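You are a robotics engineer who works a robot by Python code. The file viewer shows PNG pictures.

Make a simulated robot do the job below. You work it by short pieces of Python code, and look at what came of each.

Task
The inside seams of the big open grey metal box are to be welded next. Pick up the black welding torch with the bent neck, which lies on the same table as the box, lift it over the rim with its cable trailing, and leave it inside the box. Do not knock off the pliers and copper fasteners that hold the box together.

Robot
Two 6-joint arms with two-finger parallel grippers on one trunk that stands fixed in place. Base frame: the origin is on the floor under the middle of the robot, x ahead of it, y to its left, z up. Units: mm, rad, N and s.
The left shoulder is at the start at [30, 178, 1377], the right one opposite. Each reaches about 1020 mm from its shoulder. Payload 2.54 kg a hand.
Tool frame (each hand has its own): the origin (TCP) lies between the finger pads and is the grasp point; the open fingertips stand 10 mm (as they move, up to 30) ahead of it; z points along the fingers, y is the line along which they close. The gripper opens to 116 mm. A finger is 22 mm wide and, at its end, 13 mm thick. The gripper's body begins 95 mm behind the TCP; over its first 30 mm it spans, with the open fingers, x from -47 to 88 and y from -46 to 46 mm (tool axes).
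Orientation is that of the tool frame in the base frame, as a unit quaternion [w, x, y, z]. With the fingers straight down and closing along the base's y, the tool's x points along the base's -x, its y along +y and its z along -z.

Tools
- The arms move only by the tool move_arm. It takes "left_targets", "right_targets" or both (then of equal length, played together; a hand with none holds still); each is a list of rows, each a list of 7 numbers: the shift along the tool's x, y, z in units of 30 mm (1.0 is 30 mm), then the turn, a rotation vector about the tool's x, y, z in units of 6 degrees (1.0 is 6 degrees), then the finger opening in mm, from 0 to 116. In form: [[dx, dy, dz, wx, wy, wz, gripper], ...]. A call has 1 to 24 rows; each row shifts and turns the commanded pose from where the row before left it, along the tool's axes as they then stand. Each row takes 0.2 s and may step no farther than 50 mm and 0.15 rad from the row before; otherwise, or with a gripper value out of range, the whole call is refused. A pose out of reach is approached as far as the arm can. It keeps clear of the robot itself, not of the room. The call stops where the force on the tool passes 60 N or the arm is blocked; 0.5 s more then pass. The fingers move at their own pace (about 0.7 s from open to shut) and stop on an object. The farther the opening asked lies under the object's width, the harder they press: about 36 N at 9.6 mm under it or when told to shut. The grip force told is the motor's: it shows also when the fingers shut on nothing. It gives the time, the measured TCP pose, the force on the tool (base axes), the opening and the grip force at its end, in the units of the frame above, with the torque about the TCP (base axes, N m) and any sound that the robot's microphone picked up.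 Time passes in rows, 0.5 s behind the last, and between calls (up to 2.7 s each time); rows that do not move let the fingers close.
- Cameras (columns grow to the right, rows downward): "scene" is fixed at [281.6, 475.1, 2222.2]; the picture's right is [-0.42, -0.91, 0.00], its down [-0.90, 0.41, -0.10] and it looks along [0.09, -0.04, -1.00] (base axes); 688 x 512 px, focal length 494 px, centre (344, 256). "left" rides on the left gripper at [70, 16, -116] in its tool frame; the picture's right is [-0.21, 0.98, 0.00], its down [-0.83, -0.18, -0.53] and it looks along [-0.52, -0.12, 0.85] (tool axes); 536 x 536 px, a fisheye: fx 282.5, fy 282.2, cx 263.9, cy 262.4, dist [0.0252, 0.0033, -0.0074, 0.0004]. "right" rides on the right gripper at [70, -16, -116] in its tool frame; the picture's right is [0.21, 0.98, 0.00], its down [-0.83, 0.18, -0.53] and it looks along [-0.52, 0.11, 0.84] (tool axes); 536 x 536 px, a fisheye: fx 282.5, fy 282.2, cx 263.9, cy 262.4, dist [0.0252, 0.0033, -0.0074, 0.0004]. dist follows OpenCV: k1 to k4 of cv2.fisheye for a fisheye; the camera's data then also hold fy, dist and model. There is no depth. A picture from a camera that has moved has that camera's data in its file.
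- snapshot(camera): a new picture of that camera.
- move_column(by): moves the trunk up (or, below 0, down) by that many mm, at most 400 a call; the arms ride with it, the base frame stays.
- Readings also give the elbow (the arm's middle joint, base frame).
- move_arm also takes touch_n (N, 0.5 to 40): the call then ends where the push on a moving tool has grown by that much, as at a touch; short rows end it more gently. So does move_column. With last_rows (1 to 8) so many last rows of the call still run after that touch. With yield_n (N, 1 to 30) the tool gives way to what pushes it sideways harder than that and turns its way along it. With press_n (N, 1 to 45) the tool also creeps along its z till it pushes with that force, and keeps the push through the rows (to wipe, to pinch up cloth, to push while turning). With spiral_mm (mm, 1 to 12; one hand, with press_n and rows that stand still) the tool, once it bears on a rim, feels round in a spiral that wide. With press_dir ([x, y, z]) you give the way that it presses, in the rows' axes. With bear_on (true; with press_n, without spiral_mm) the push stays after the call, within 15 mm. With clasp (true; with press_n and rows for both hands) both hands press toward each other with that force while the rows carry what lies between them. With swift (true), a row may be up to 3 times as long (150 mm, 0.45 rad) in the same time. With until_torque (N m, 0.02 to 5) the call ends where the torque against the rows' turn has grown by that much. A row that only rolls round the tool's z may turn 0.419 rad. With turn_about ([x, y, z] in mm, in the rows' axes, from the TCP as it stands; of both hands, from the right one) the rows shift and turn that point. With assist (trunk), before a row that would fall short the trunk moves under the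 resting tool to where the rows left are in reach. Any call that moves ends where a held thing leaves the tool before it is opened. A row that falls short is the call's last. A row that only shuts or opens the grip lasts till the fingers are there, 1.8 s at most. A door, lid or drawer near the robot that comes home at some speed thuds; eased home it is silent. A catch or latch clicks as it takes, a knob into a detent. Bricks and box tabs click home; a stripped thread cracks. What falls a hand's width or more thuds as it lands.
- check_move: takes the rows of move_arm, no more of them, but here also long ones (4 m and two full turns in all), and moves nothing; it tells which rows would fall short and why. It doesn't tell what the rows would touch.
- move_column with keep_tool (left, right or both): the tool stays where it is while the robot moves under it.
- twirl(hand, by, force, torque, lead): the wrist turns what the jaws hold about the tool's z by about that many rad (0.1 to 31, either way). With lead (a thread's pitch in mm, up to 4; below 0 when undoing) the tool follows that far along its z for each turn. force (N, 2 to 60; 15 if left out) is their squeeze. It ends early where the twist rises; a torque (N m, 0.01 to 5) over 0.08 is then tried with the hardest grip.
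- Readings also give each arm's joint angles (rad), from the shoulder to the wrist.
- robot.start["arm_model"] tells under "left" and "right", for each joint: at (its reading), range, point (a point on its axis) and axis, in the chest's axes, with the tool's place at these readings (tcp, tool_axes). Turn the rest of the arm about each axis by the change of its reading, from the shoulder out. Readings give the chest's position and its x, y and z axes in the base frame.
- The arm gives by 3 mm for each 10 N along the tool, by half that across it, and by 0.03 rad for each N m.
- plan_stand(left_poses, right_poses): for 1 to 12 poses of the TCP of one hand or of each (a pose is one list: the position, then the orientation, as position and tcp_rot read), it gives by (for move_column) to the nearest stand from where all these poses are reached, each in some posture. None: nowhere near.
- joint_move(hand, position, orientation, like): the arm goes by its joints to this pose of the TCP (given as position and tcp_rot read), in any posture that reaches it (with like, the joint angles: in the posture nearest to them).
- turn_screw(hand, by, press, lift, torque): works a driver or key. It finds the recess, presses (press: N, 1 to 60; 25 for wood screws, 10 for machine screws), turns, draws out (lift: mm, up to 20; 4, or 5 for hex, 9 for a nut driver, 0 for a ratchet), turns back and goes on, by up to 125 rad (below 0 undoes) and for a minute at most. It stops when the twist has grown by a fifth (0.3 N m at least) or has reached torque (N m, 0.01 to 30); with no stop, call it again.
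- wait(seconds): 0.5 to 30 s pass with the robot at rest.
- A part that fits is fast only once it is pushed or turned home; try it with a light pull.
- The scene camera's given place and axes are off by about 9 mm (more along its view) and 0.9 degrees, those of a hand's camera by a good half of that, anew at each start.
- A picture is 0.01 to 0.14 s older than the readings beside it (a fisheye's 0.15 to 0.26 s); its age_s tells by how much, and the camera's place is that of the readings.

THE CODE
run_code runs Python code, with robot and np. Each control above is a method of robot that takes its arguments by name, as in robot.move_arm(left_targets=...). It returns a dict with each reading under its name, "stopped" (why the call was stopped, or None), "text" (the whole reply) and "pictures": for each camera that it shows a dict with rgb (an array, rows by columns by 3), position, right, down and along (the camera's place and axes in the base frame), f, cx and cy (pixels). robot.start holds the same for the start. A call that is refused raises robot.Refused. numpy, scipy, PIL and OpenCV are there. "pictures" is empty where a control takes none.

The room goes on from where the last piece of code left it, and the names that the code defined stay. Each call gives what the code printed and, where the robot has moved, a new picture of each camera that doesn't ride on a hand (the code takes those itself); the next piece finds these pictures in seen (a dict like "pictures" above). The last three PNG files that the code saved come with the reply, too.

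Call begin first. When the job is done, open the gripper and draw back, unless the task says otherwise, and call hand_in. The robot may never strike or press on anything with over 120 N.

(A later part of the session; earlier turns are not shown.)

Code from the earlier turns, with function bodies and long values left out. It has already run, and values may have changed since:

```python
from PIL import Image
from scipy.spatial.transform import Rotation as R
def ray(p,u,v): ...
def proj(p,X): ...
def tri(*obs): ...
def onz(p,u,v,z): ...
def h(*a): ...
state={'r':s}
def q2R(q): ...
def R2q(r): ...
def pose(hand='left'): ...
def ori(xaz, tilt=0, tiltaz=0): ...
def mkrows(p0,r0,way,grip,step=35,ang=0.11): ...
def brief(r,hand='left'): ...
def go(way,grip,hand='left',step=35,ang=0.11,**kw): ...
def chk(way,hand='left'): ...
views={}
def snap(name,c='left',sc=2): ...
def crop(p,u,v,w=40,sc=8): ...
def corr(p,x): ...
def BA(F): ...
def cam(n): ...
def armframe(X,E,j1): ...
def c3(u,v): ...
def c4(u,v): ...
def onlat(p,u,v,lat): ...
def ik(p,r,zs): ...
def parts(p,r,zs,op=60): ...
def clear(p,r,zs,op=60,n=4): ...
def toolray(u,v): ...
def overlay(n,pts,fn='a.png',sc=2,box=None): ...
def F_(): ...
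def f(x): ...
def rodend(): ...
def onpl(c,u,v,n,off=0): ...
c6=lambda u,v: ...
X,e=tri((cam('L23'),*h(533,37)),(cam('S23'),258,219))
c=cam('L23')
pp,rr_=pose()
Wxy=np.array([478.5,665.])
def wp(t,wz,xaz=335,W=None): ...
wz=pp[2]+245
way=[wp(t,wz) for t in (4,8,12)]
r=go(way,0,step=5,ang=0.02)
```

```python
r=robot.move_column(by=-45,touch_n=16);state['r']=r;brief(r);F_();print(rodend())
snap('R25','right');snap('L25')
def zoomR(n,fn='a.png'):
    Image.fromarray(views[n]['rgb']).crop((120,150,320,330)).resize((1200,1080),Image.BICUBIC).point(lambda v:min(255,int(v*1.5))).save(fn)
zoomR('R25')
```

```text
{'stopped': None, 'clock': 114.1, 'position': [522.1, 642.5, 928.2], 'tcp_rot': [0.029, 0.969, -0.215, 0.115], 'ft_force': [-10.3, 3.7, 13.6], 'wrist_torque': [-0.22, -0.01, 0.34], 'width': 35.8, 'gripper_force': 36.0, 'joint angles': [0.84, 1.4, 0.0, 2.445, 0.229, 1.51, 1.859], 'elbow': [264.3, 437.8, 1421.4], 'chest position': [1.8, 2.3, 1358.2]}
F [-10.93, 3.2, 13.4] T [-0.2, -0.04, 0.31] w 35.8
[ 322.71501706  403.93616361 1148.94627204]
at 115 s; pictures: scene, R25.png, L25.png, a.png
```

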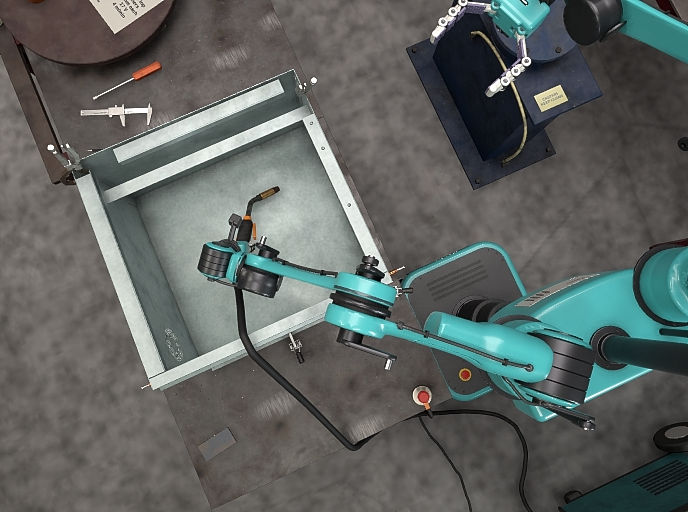

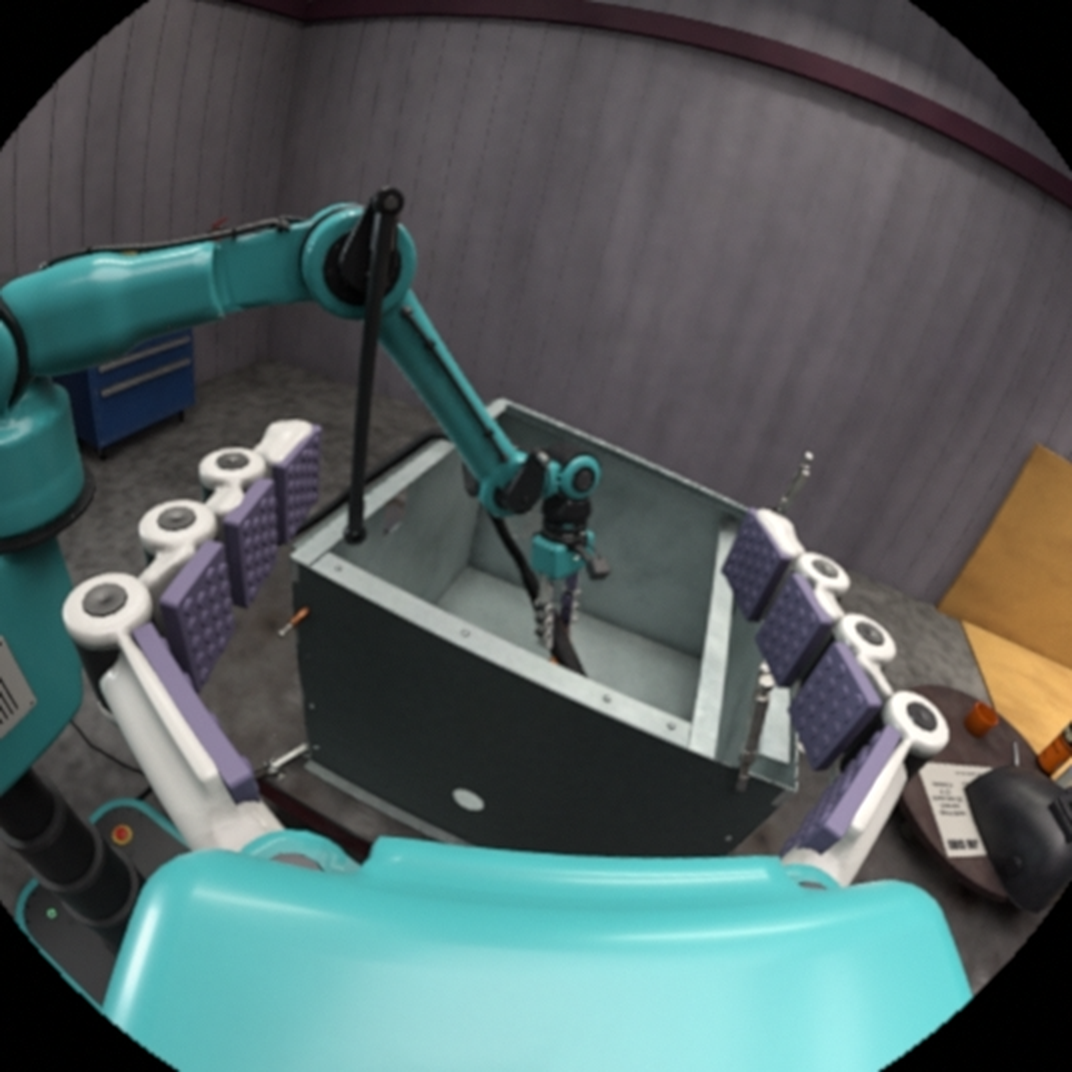

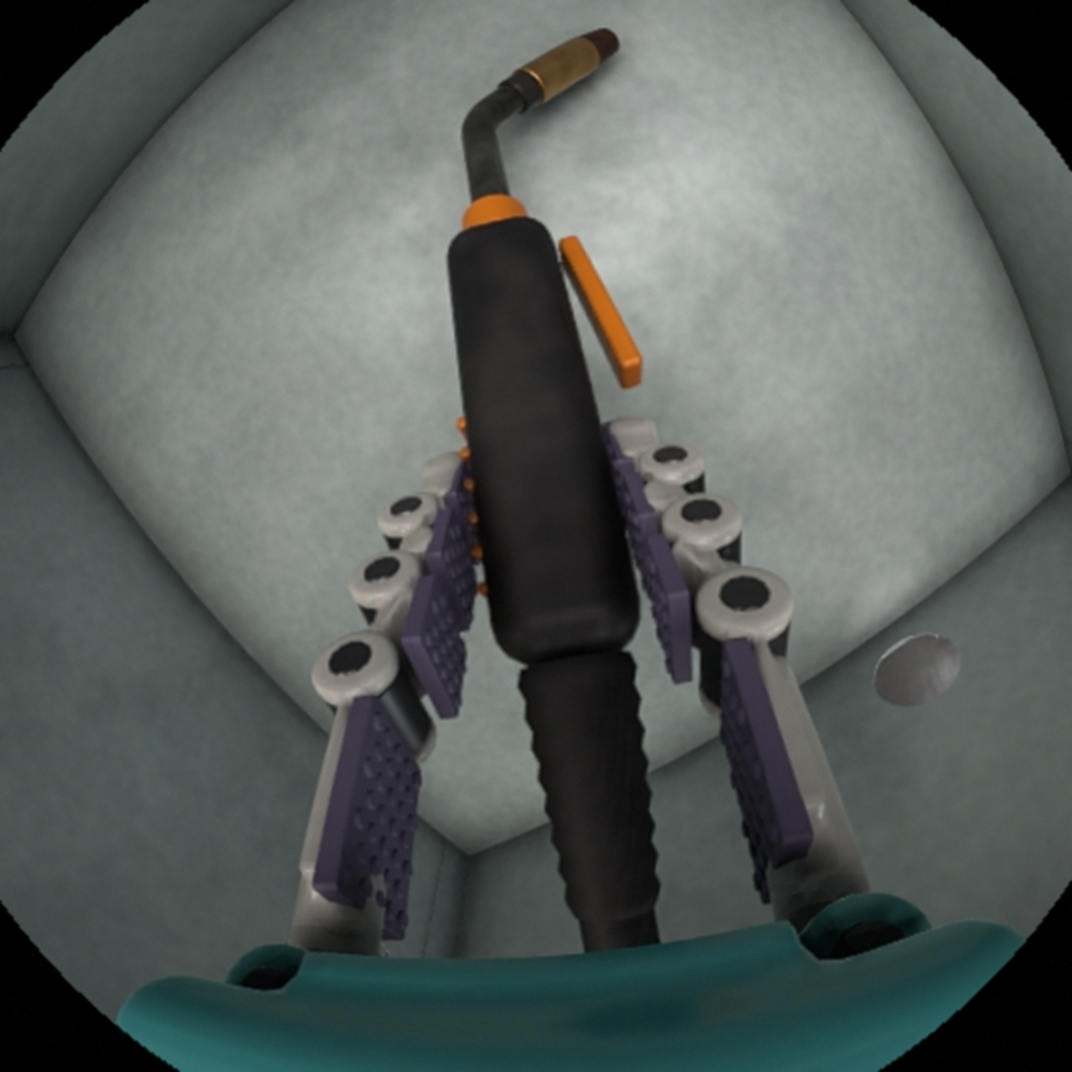

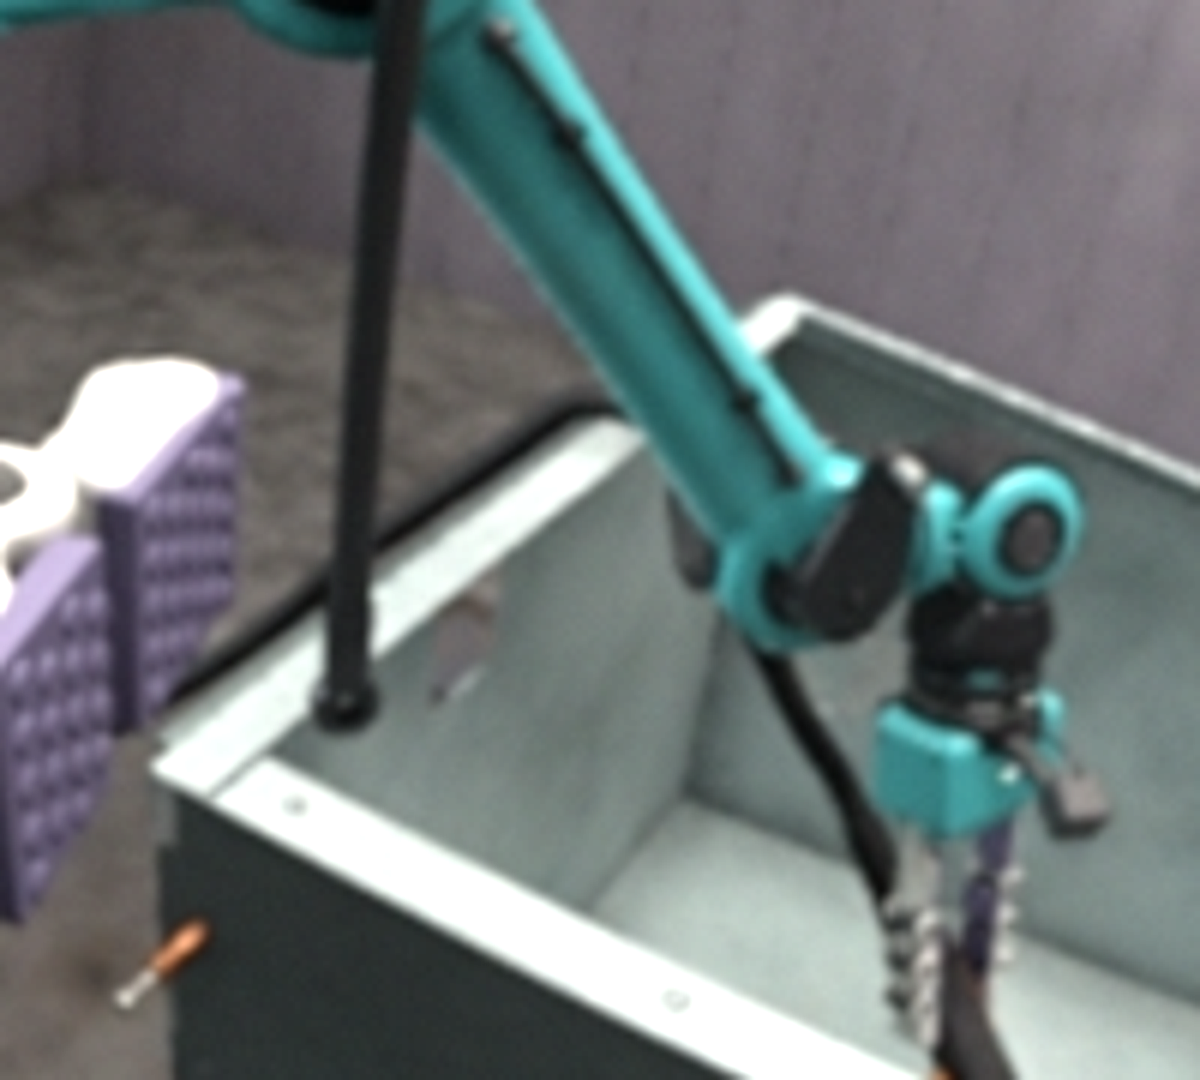

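```python
def rel(d,tilt=0,n=4,grip=0,**kw):
    # world shift d of the wrist, and a change of the forward lean about the wrist
    pp,rr_=pose();W=pp-rr_.apply([0,0,245]);way=[]
    for i in range(1,n+1):
        o=rr_*R.from_rotvec([0,np.radians(tilt)*i/n,0]);way.append((W+np.array(d)*i/n+o.apply([0,0,245]),o))
    return go(way,grip,step=30,ang=0.1,**kw)
r=rel((3,-3,-12),-2,n=8);F_();print(rodend())
r=robot.move_column(by=-40,touch_n=16);state['r']=r;brief(r);F_();print(rodend())
snap('R26','right');snap('L26');zoomR('R26')
```

```text
{'stopped': None, 'clock': 117.1, 'position': [517.2, 644.3, 915.5], 'tcp_rot': [0.026, 0.972, -0.21, 0.1], 'ft_force': [-10.0, 3.4, 18.0], 'wrist_torque': [-0.24, -0.12, 0.62], 'width': 35.8, 'gripper_force': 35.2, 'joint angles': [0.836, 1.426, 0.0, 2.454, 0.201, 1.517, 1.873], 'elbow': [267.5, 440.1, 1409.2], "left joints allow a turn about the tool's z of": [4.887, -1.047], 'chest position': [1.6, 2.0, 1358.2]}
  > left joints allow a turn about the tool's z of: [4.887, -1.047]
F [-9.95, 2.77, 17.28] T [-0.19, -0.11, 0.62] w 35.8
[ 325.7107838   405.88628515 1136.74627204]
{'stopped': None, 'clock': 121.2, 'position': [518.4, 642.0, 873.9], 'tcp_rot': [0.036, 0.97, -0.219, 0.104], 'ft_force': [-4.7, 1.4, 10.9], 'wrist_torque': [-0.82, -0.21, 0.05], 'width': 35.6, 'gripper_force': 36.4, 'joint angles': [0.838, 1.436, 0.0, 2.442, 0.216, 1.532, 1.854], 'elbow': [263.5, 439.6, 1364.6], 'chest position': [1.8, 3.1, 1318.6]}
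F [-5.7, 1.59, 11.09] T [-0.78, -0.19, 0.02] w 35.6
[ 324.14717261  403.81940138 1094.84627204]
at 122 s; pictures: scene, R26.png, L26.png, a.png
```

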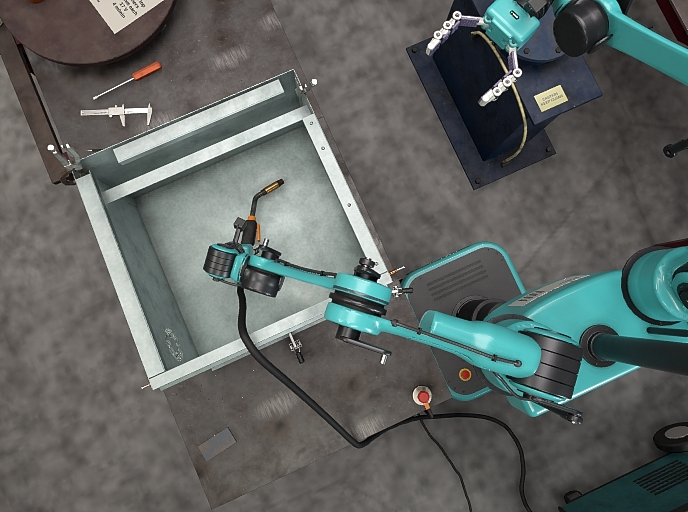

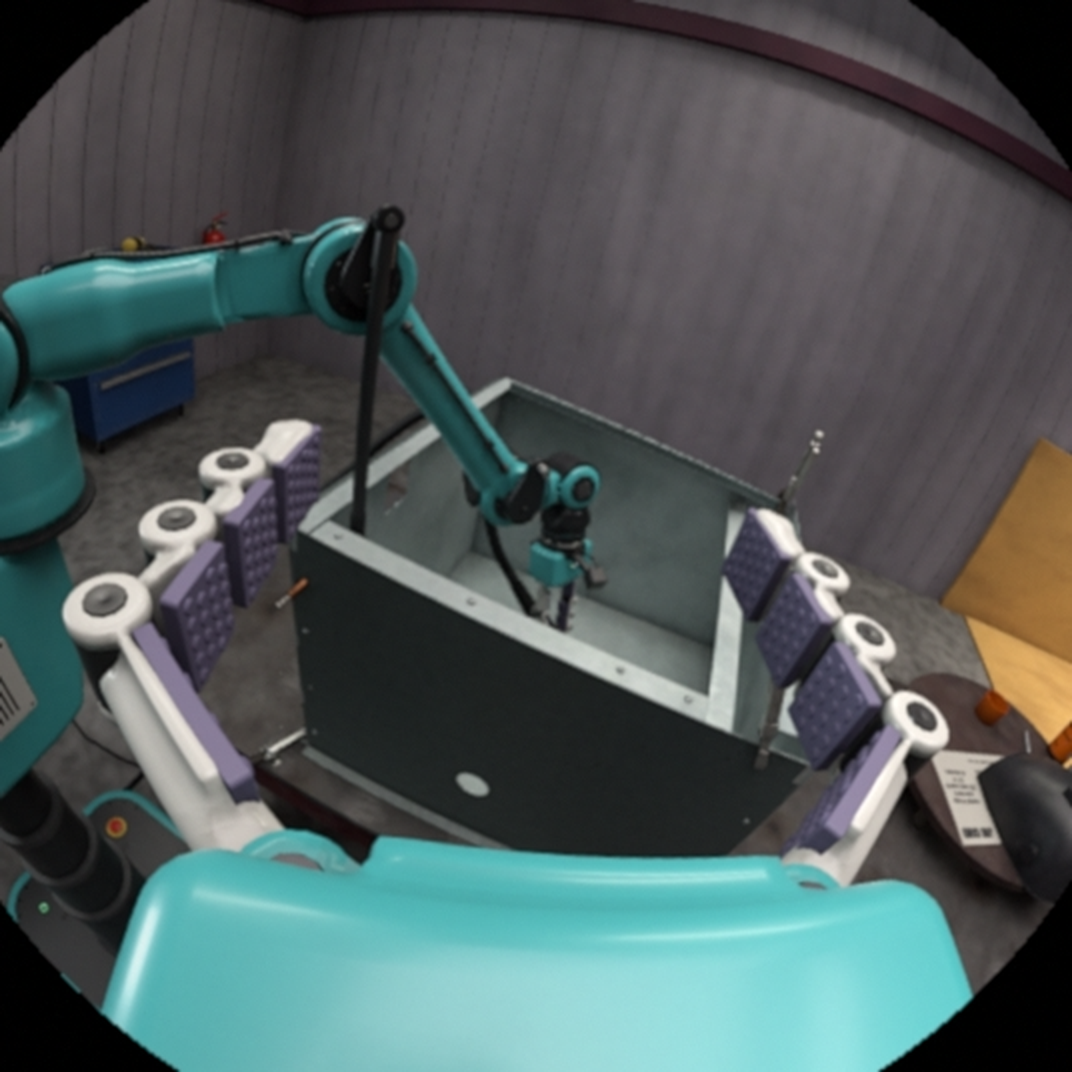

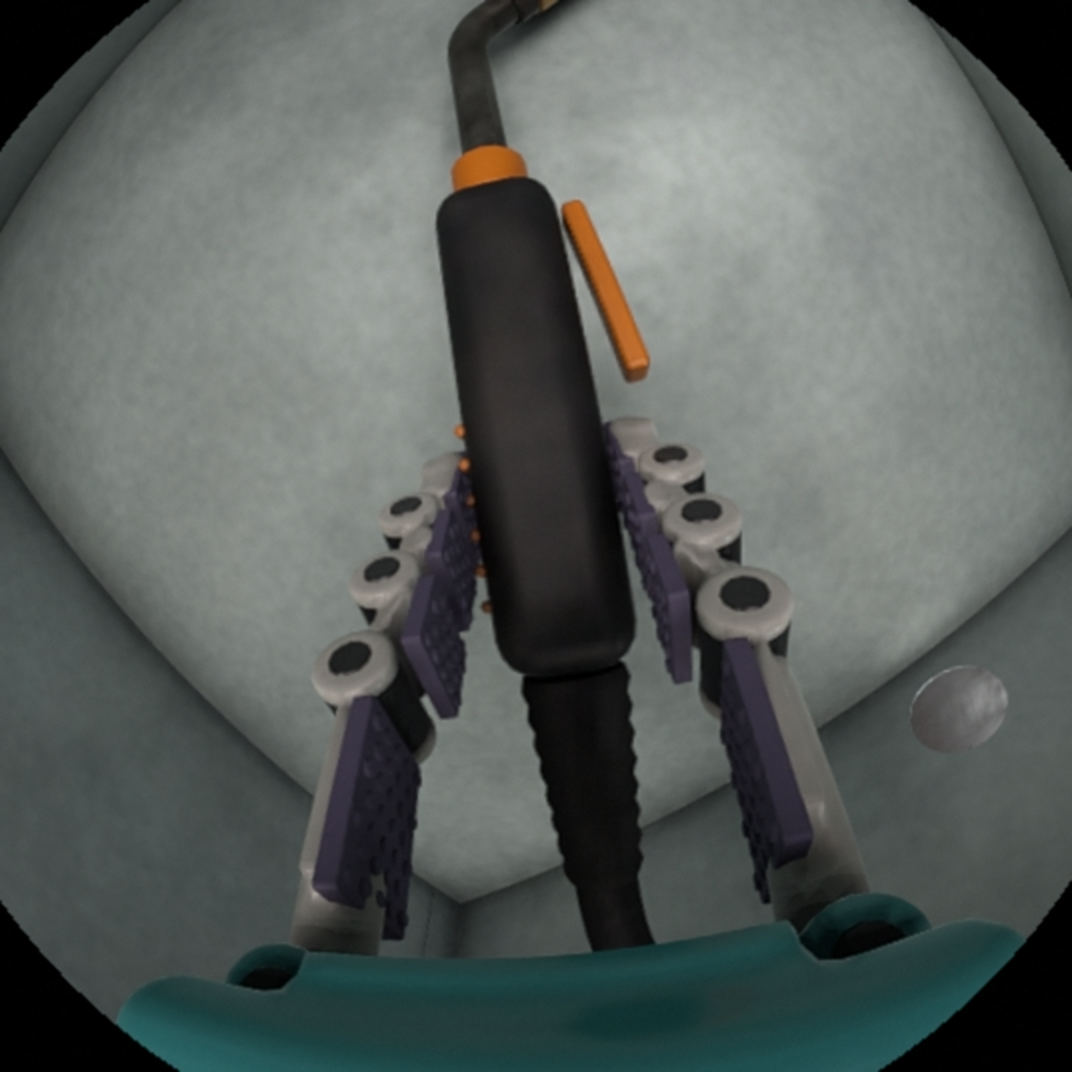

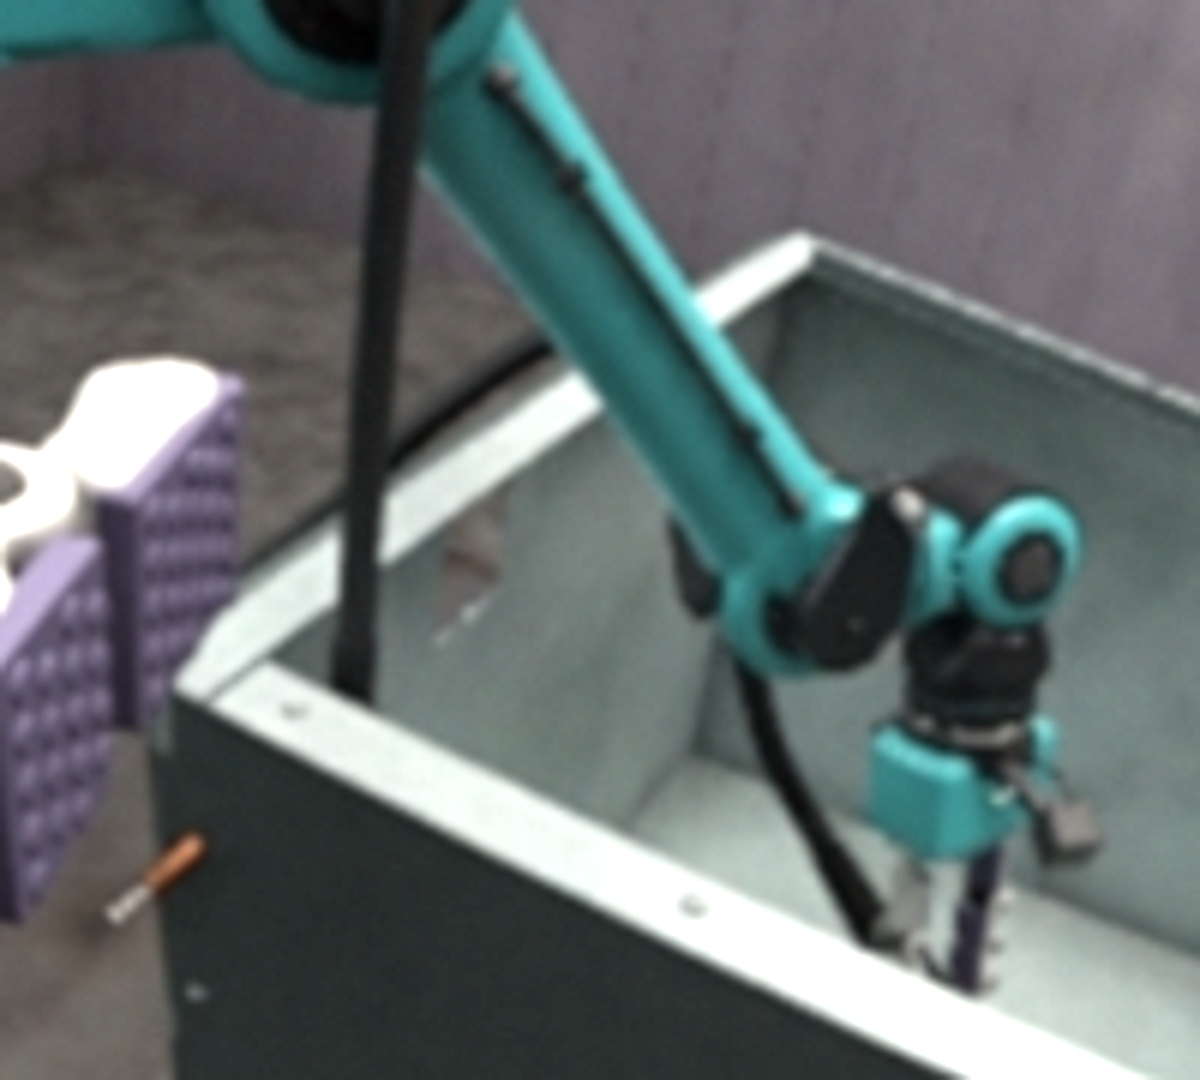

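```python
r=rel((3.7,-3.3,0),0,n=4);print(rodend())
r=robot.move_column(by=-50,touch_n=16);state['r']=r;brief(r);F_();print(rodend())
snap('R27','right');snap('L27');zoomR('R27')
```

```text
{'stopped': None, 'clock': 123.7, 'position': [522.9, 640.7, 874.4], 'tcp_rot': [0.036, 0.97, -0.22, 0.1], 'ft_force': [-7.7, 2.3, 13.2], 'wrist_torque': [-0.75, -0.04, 0.01], 'width': 35.6, 'gripper_force': 36.0, 'joint angles': [0.831, 1.438, 0.0, 2.436, 0.211, 1.532, 1.862], 'elbow': [266.2, 436.5, 1366.4], "left joints allow a turn about the tool's z of": [4.887, -1.047], 'chest position': [1.4, 2.7, 1318.8]}
  > left joints allow a turn about the tool's z of: [4.887, -1.047]
[ 324.30788086  402.11180703 1093.94627204]
{'stopped': None, 'clock': 127.3, 'position': [523.1, 639.2, 825.0], 'tcp_rot': [0.036, 0.97, -0.219, 0.098], 'ft_force': [-6.1, 2.1, 13.9], 'wrist_torque': [-0.9, -0.13, -0.08], 'width': 35.6, 'gripper_force': 36.0, 'joint angles': [0.829, 1.442, 0.0, 2.436, 0.208, 1.534, 1.866], 'elbow': [266.6, 434.1, 1314.0], 'chest position': [2.6, 0.8, 1270.6]}
F [-5.67, 1.22, 13.45] T [-0.89, -0.15, -0.07] w 35.6
[ 324.56986359  399.47965123 1041.54627204]
at 128 s; pictures: scene, R27.png, L27.png, a.png
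```

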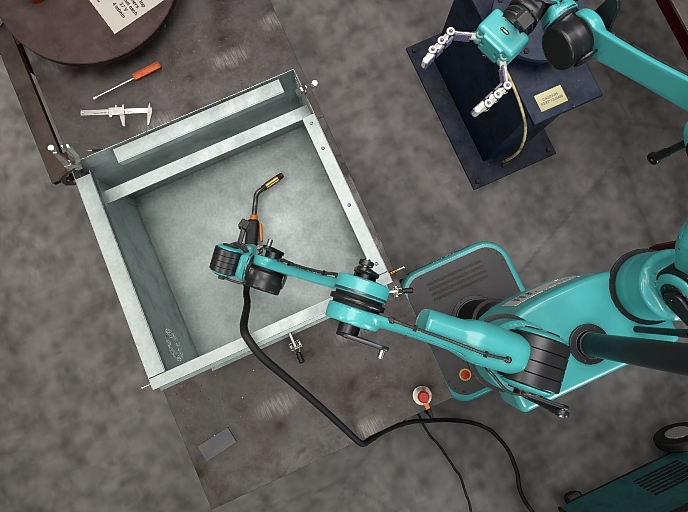

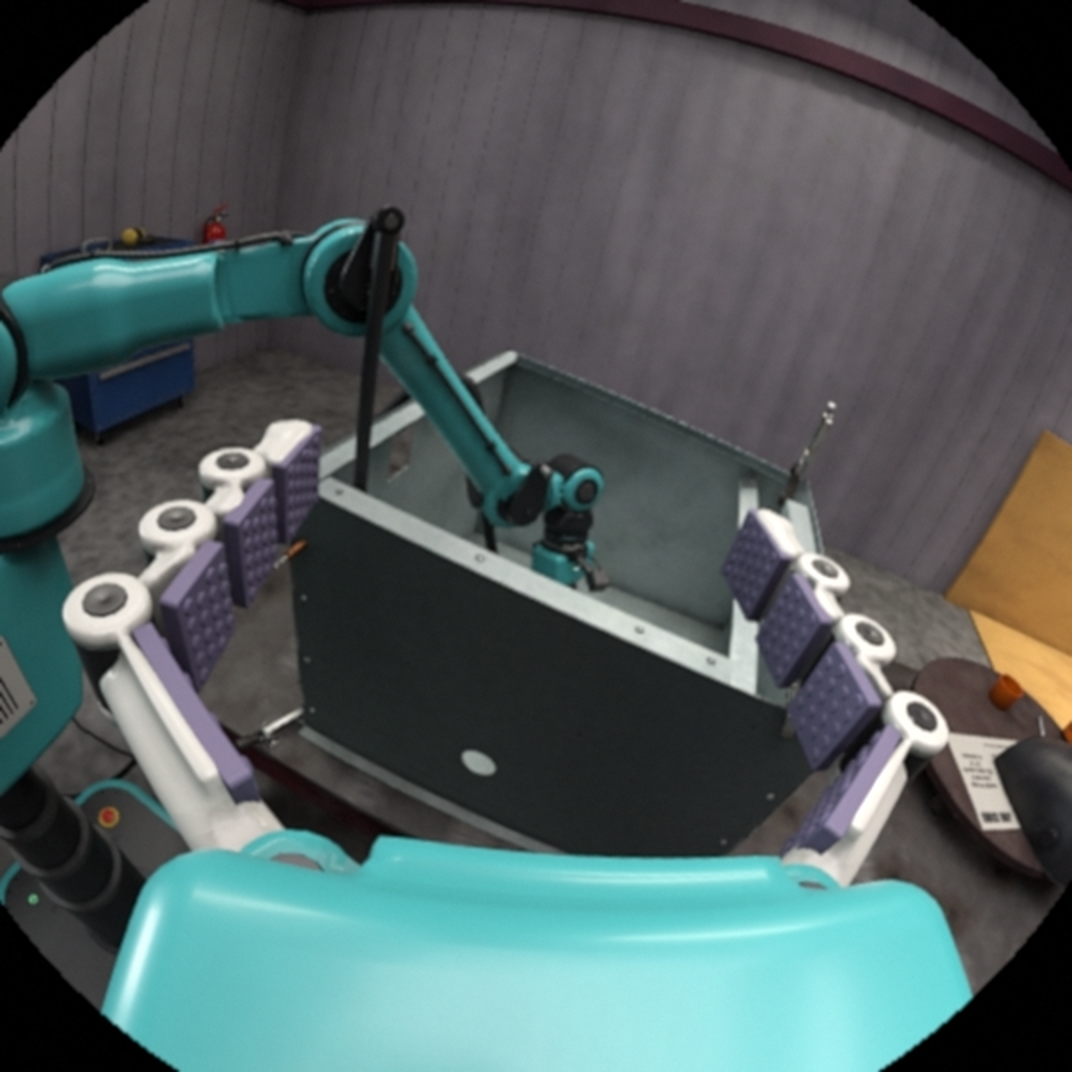

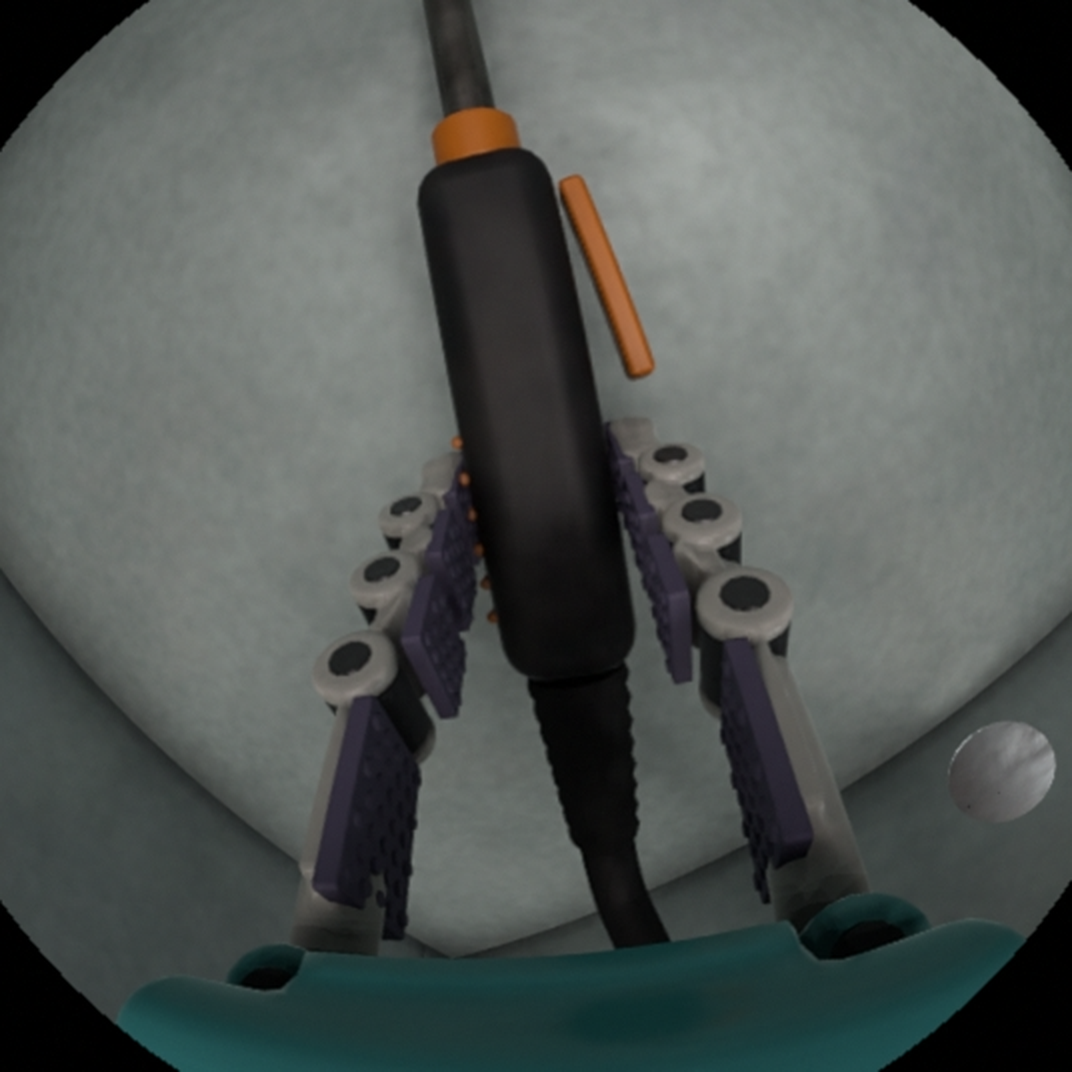

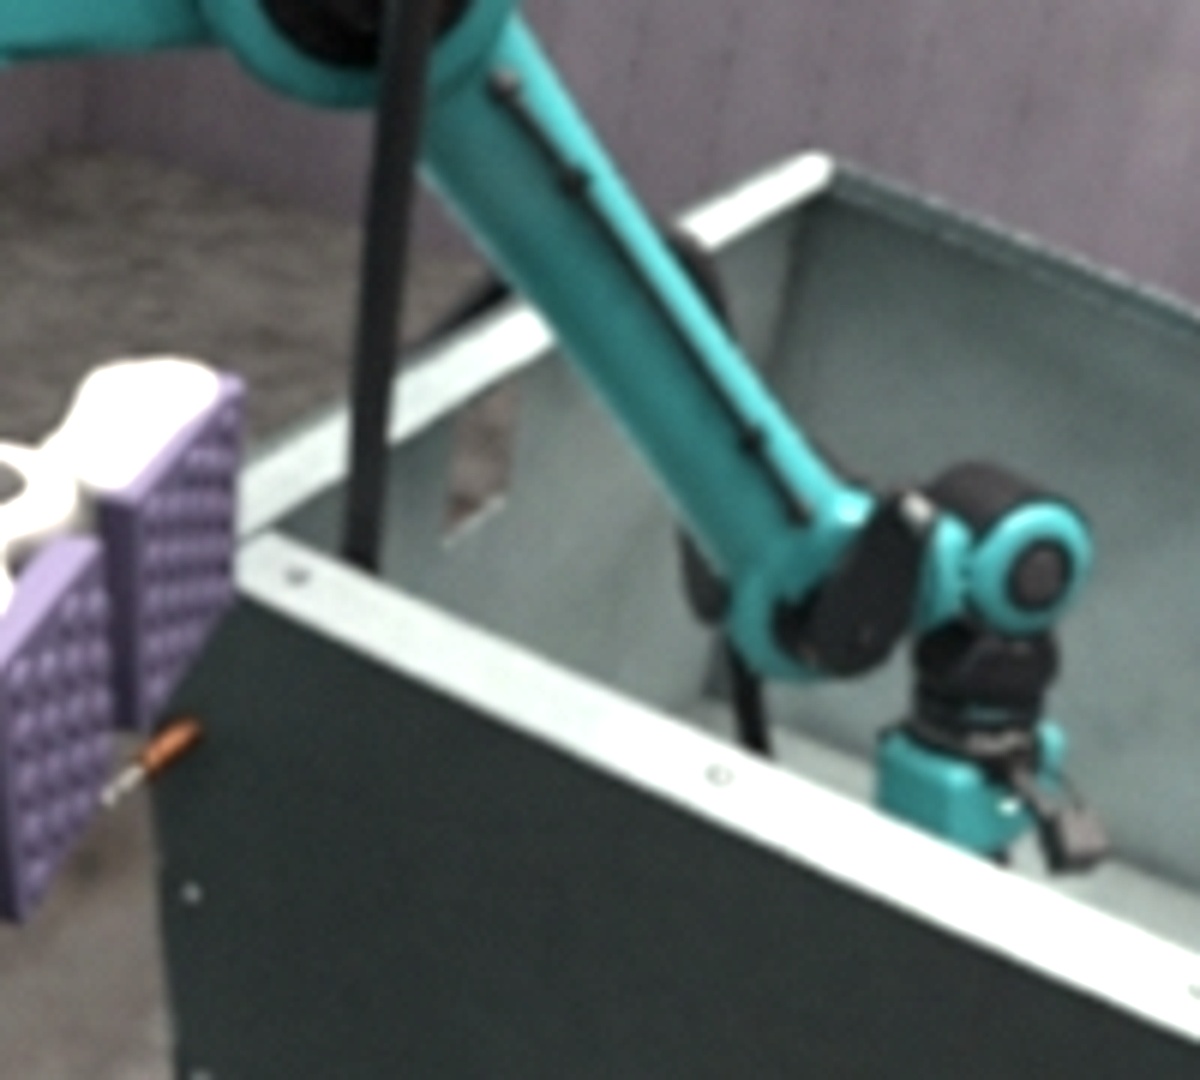

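```python
r=robot.move_column(by=-30,touch_n=14);state['r']=r;brief(r);F_();print(rodend())
if not r['stopped']:
    r=rel((0,0,0),-10,n=12);F_();print(rodend())
snap('R28','right');snap('L28');zoomR('R28')
```

```text
{'stopped': 'the force on the tool changed by as much as was asked; the commanded pose is now the measured one', 'clock': 130.3, 'position': [523.5, 640.6, 815.1], 'tcp_rot': [0.045, 0.971, -0.218, 0.09], 'ft_force': [-0.9, 0.3, -0.8], 'wrist_torque': [-0.1, 0.27, -0.06], 'width': 36.0, 'gripper_force': 36.0, 'joint angles': [0.827, 1.433, 0.0, 2.421, 0.204, 1.552, 1.869], 'elbow': [267.7, 436.7, 1305.9], 'chest position': [6.3, 2.7, 1254.8]}
  > stopped: the force on the tool changed by as much as was asked; the commanded pose is now the measured one
F [-0.18, -0.93, -2.27] T [-0.06, 0.17, -0.01] w 36.0
[ 324.7389883   402.29566012 1036.24627204]
at 131 s; pictures: scene, R28.png, L28.png, a.png
```

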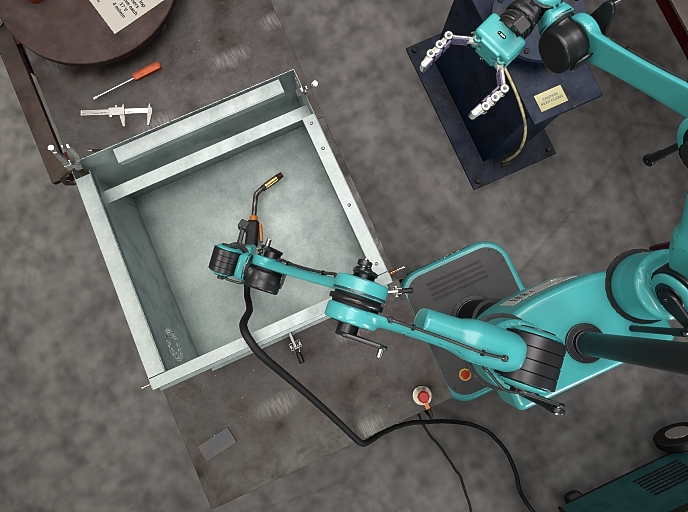

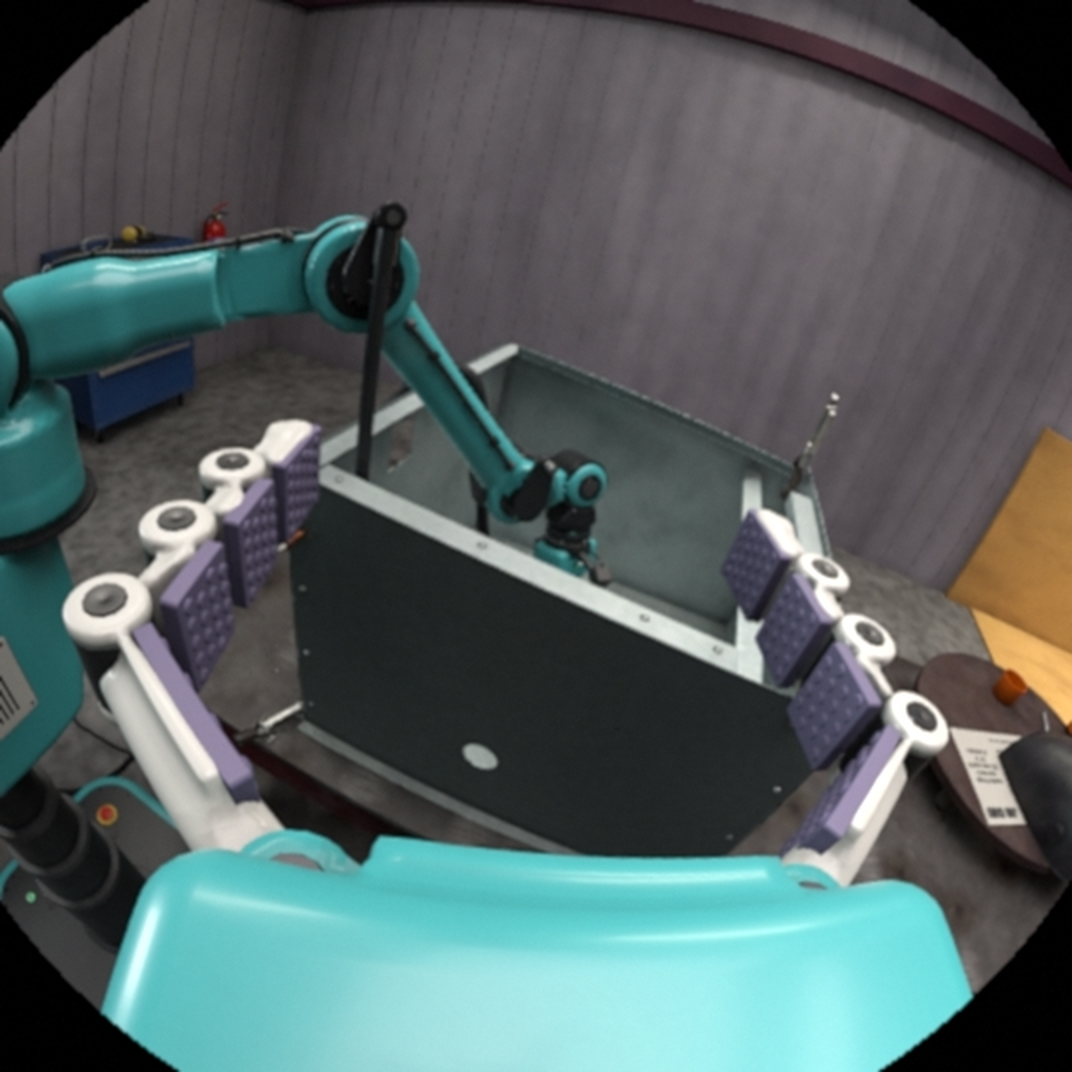

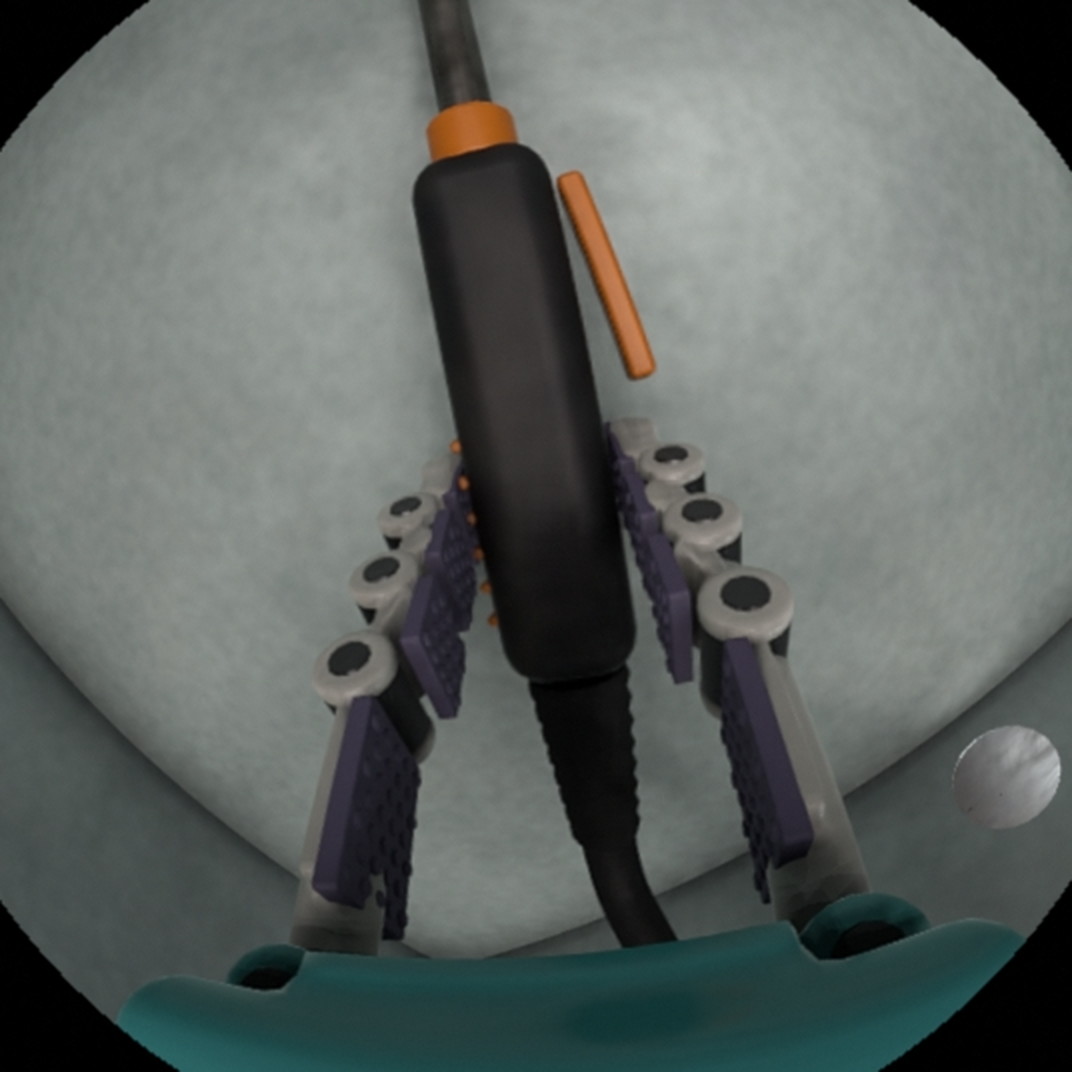

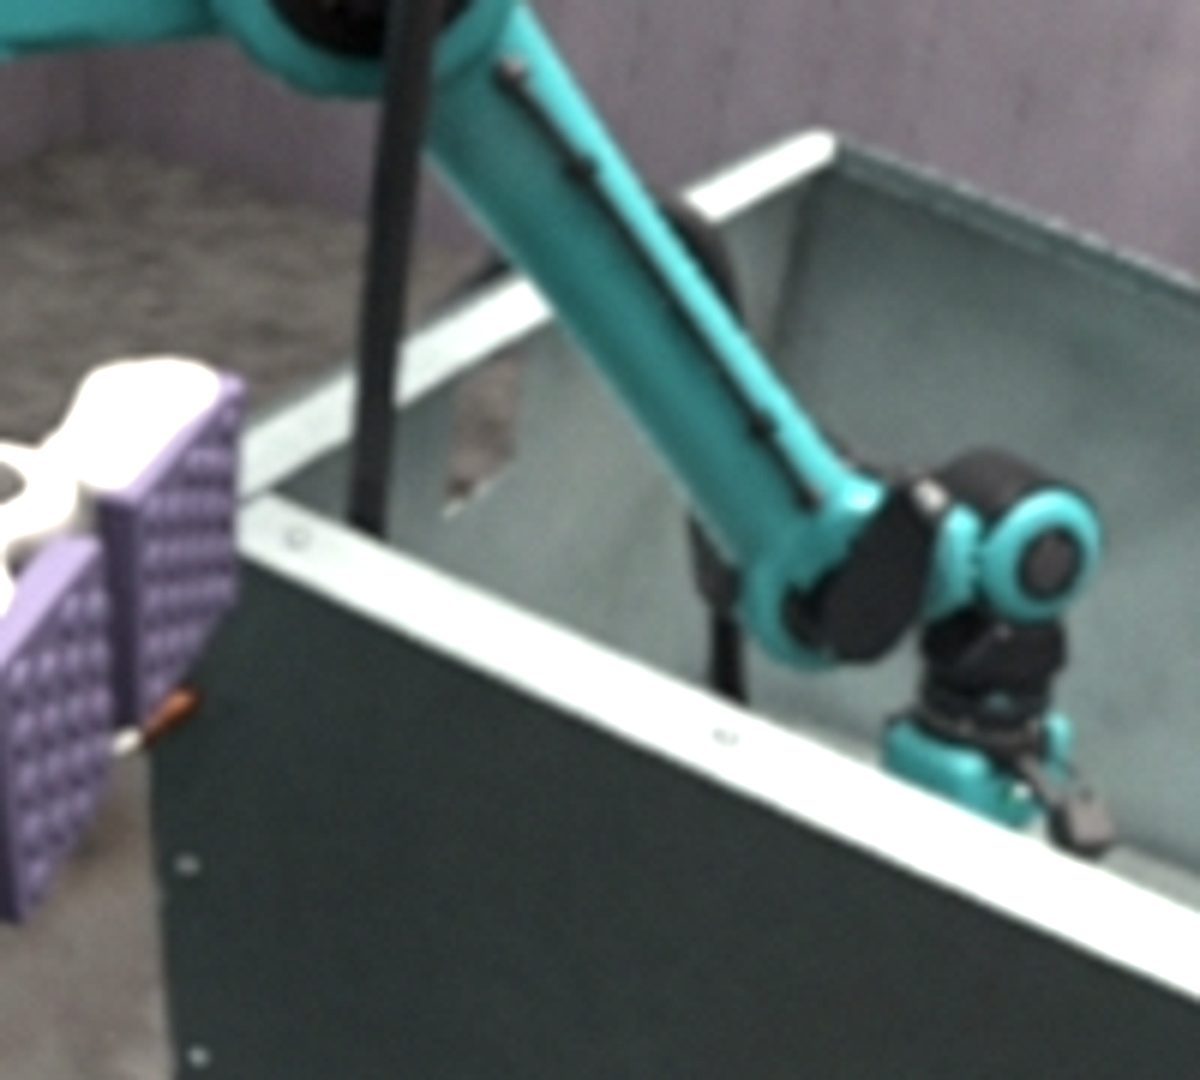

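```python
r=robot.move_column(by=-15,touch_n=25);state['r']=r;brief(r);F_();print(rodend())
snap('R29','right');snap('L29');zoomR('R29')
```

```text
{'stopped': None, 'clock': 133.3, 'position': [520.5, 640.2, 809.2], 'tcp_rot': [0.05, 0.971, -0.212, 0.101], 'ft_force': [-4.8, -0.4, 20.2], 'wrist_torque': [-0.64, -0.17, 0.19], 'width': 36.0, 'gripper_force': 36.1, 'joint angles': [0.838, 1.428, 0.0, 2.416, 0.227, 1.557, 1.871], 'elbow': [263.0, 439.0, 1294.6], 'chest position': [1.0, 0.6, 1242.8]}
F [-4.31, -0.11, 19.52] T [-0.67, -0.16, 0.22] w 36.0
[ 321.34717261  405.01940138 1022.14627204]
at 134 s; pictures: scene, R29.png, L29.png, a.png
```

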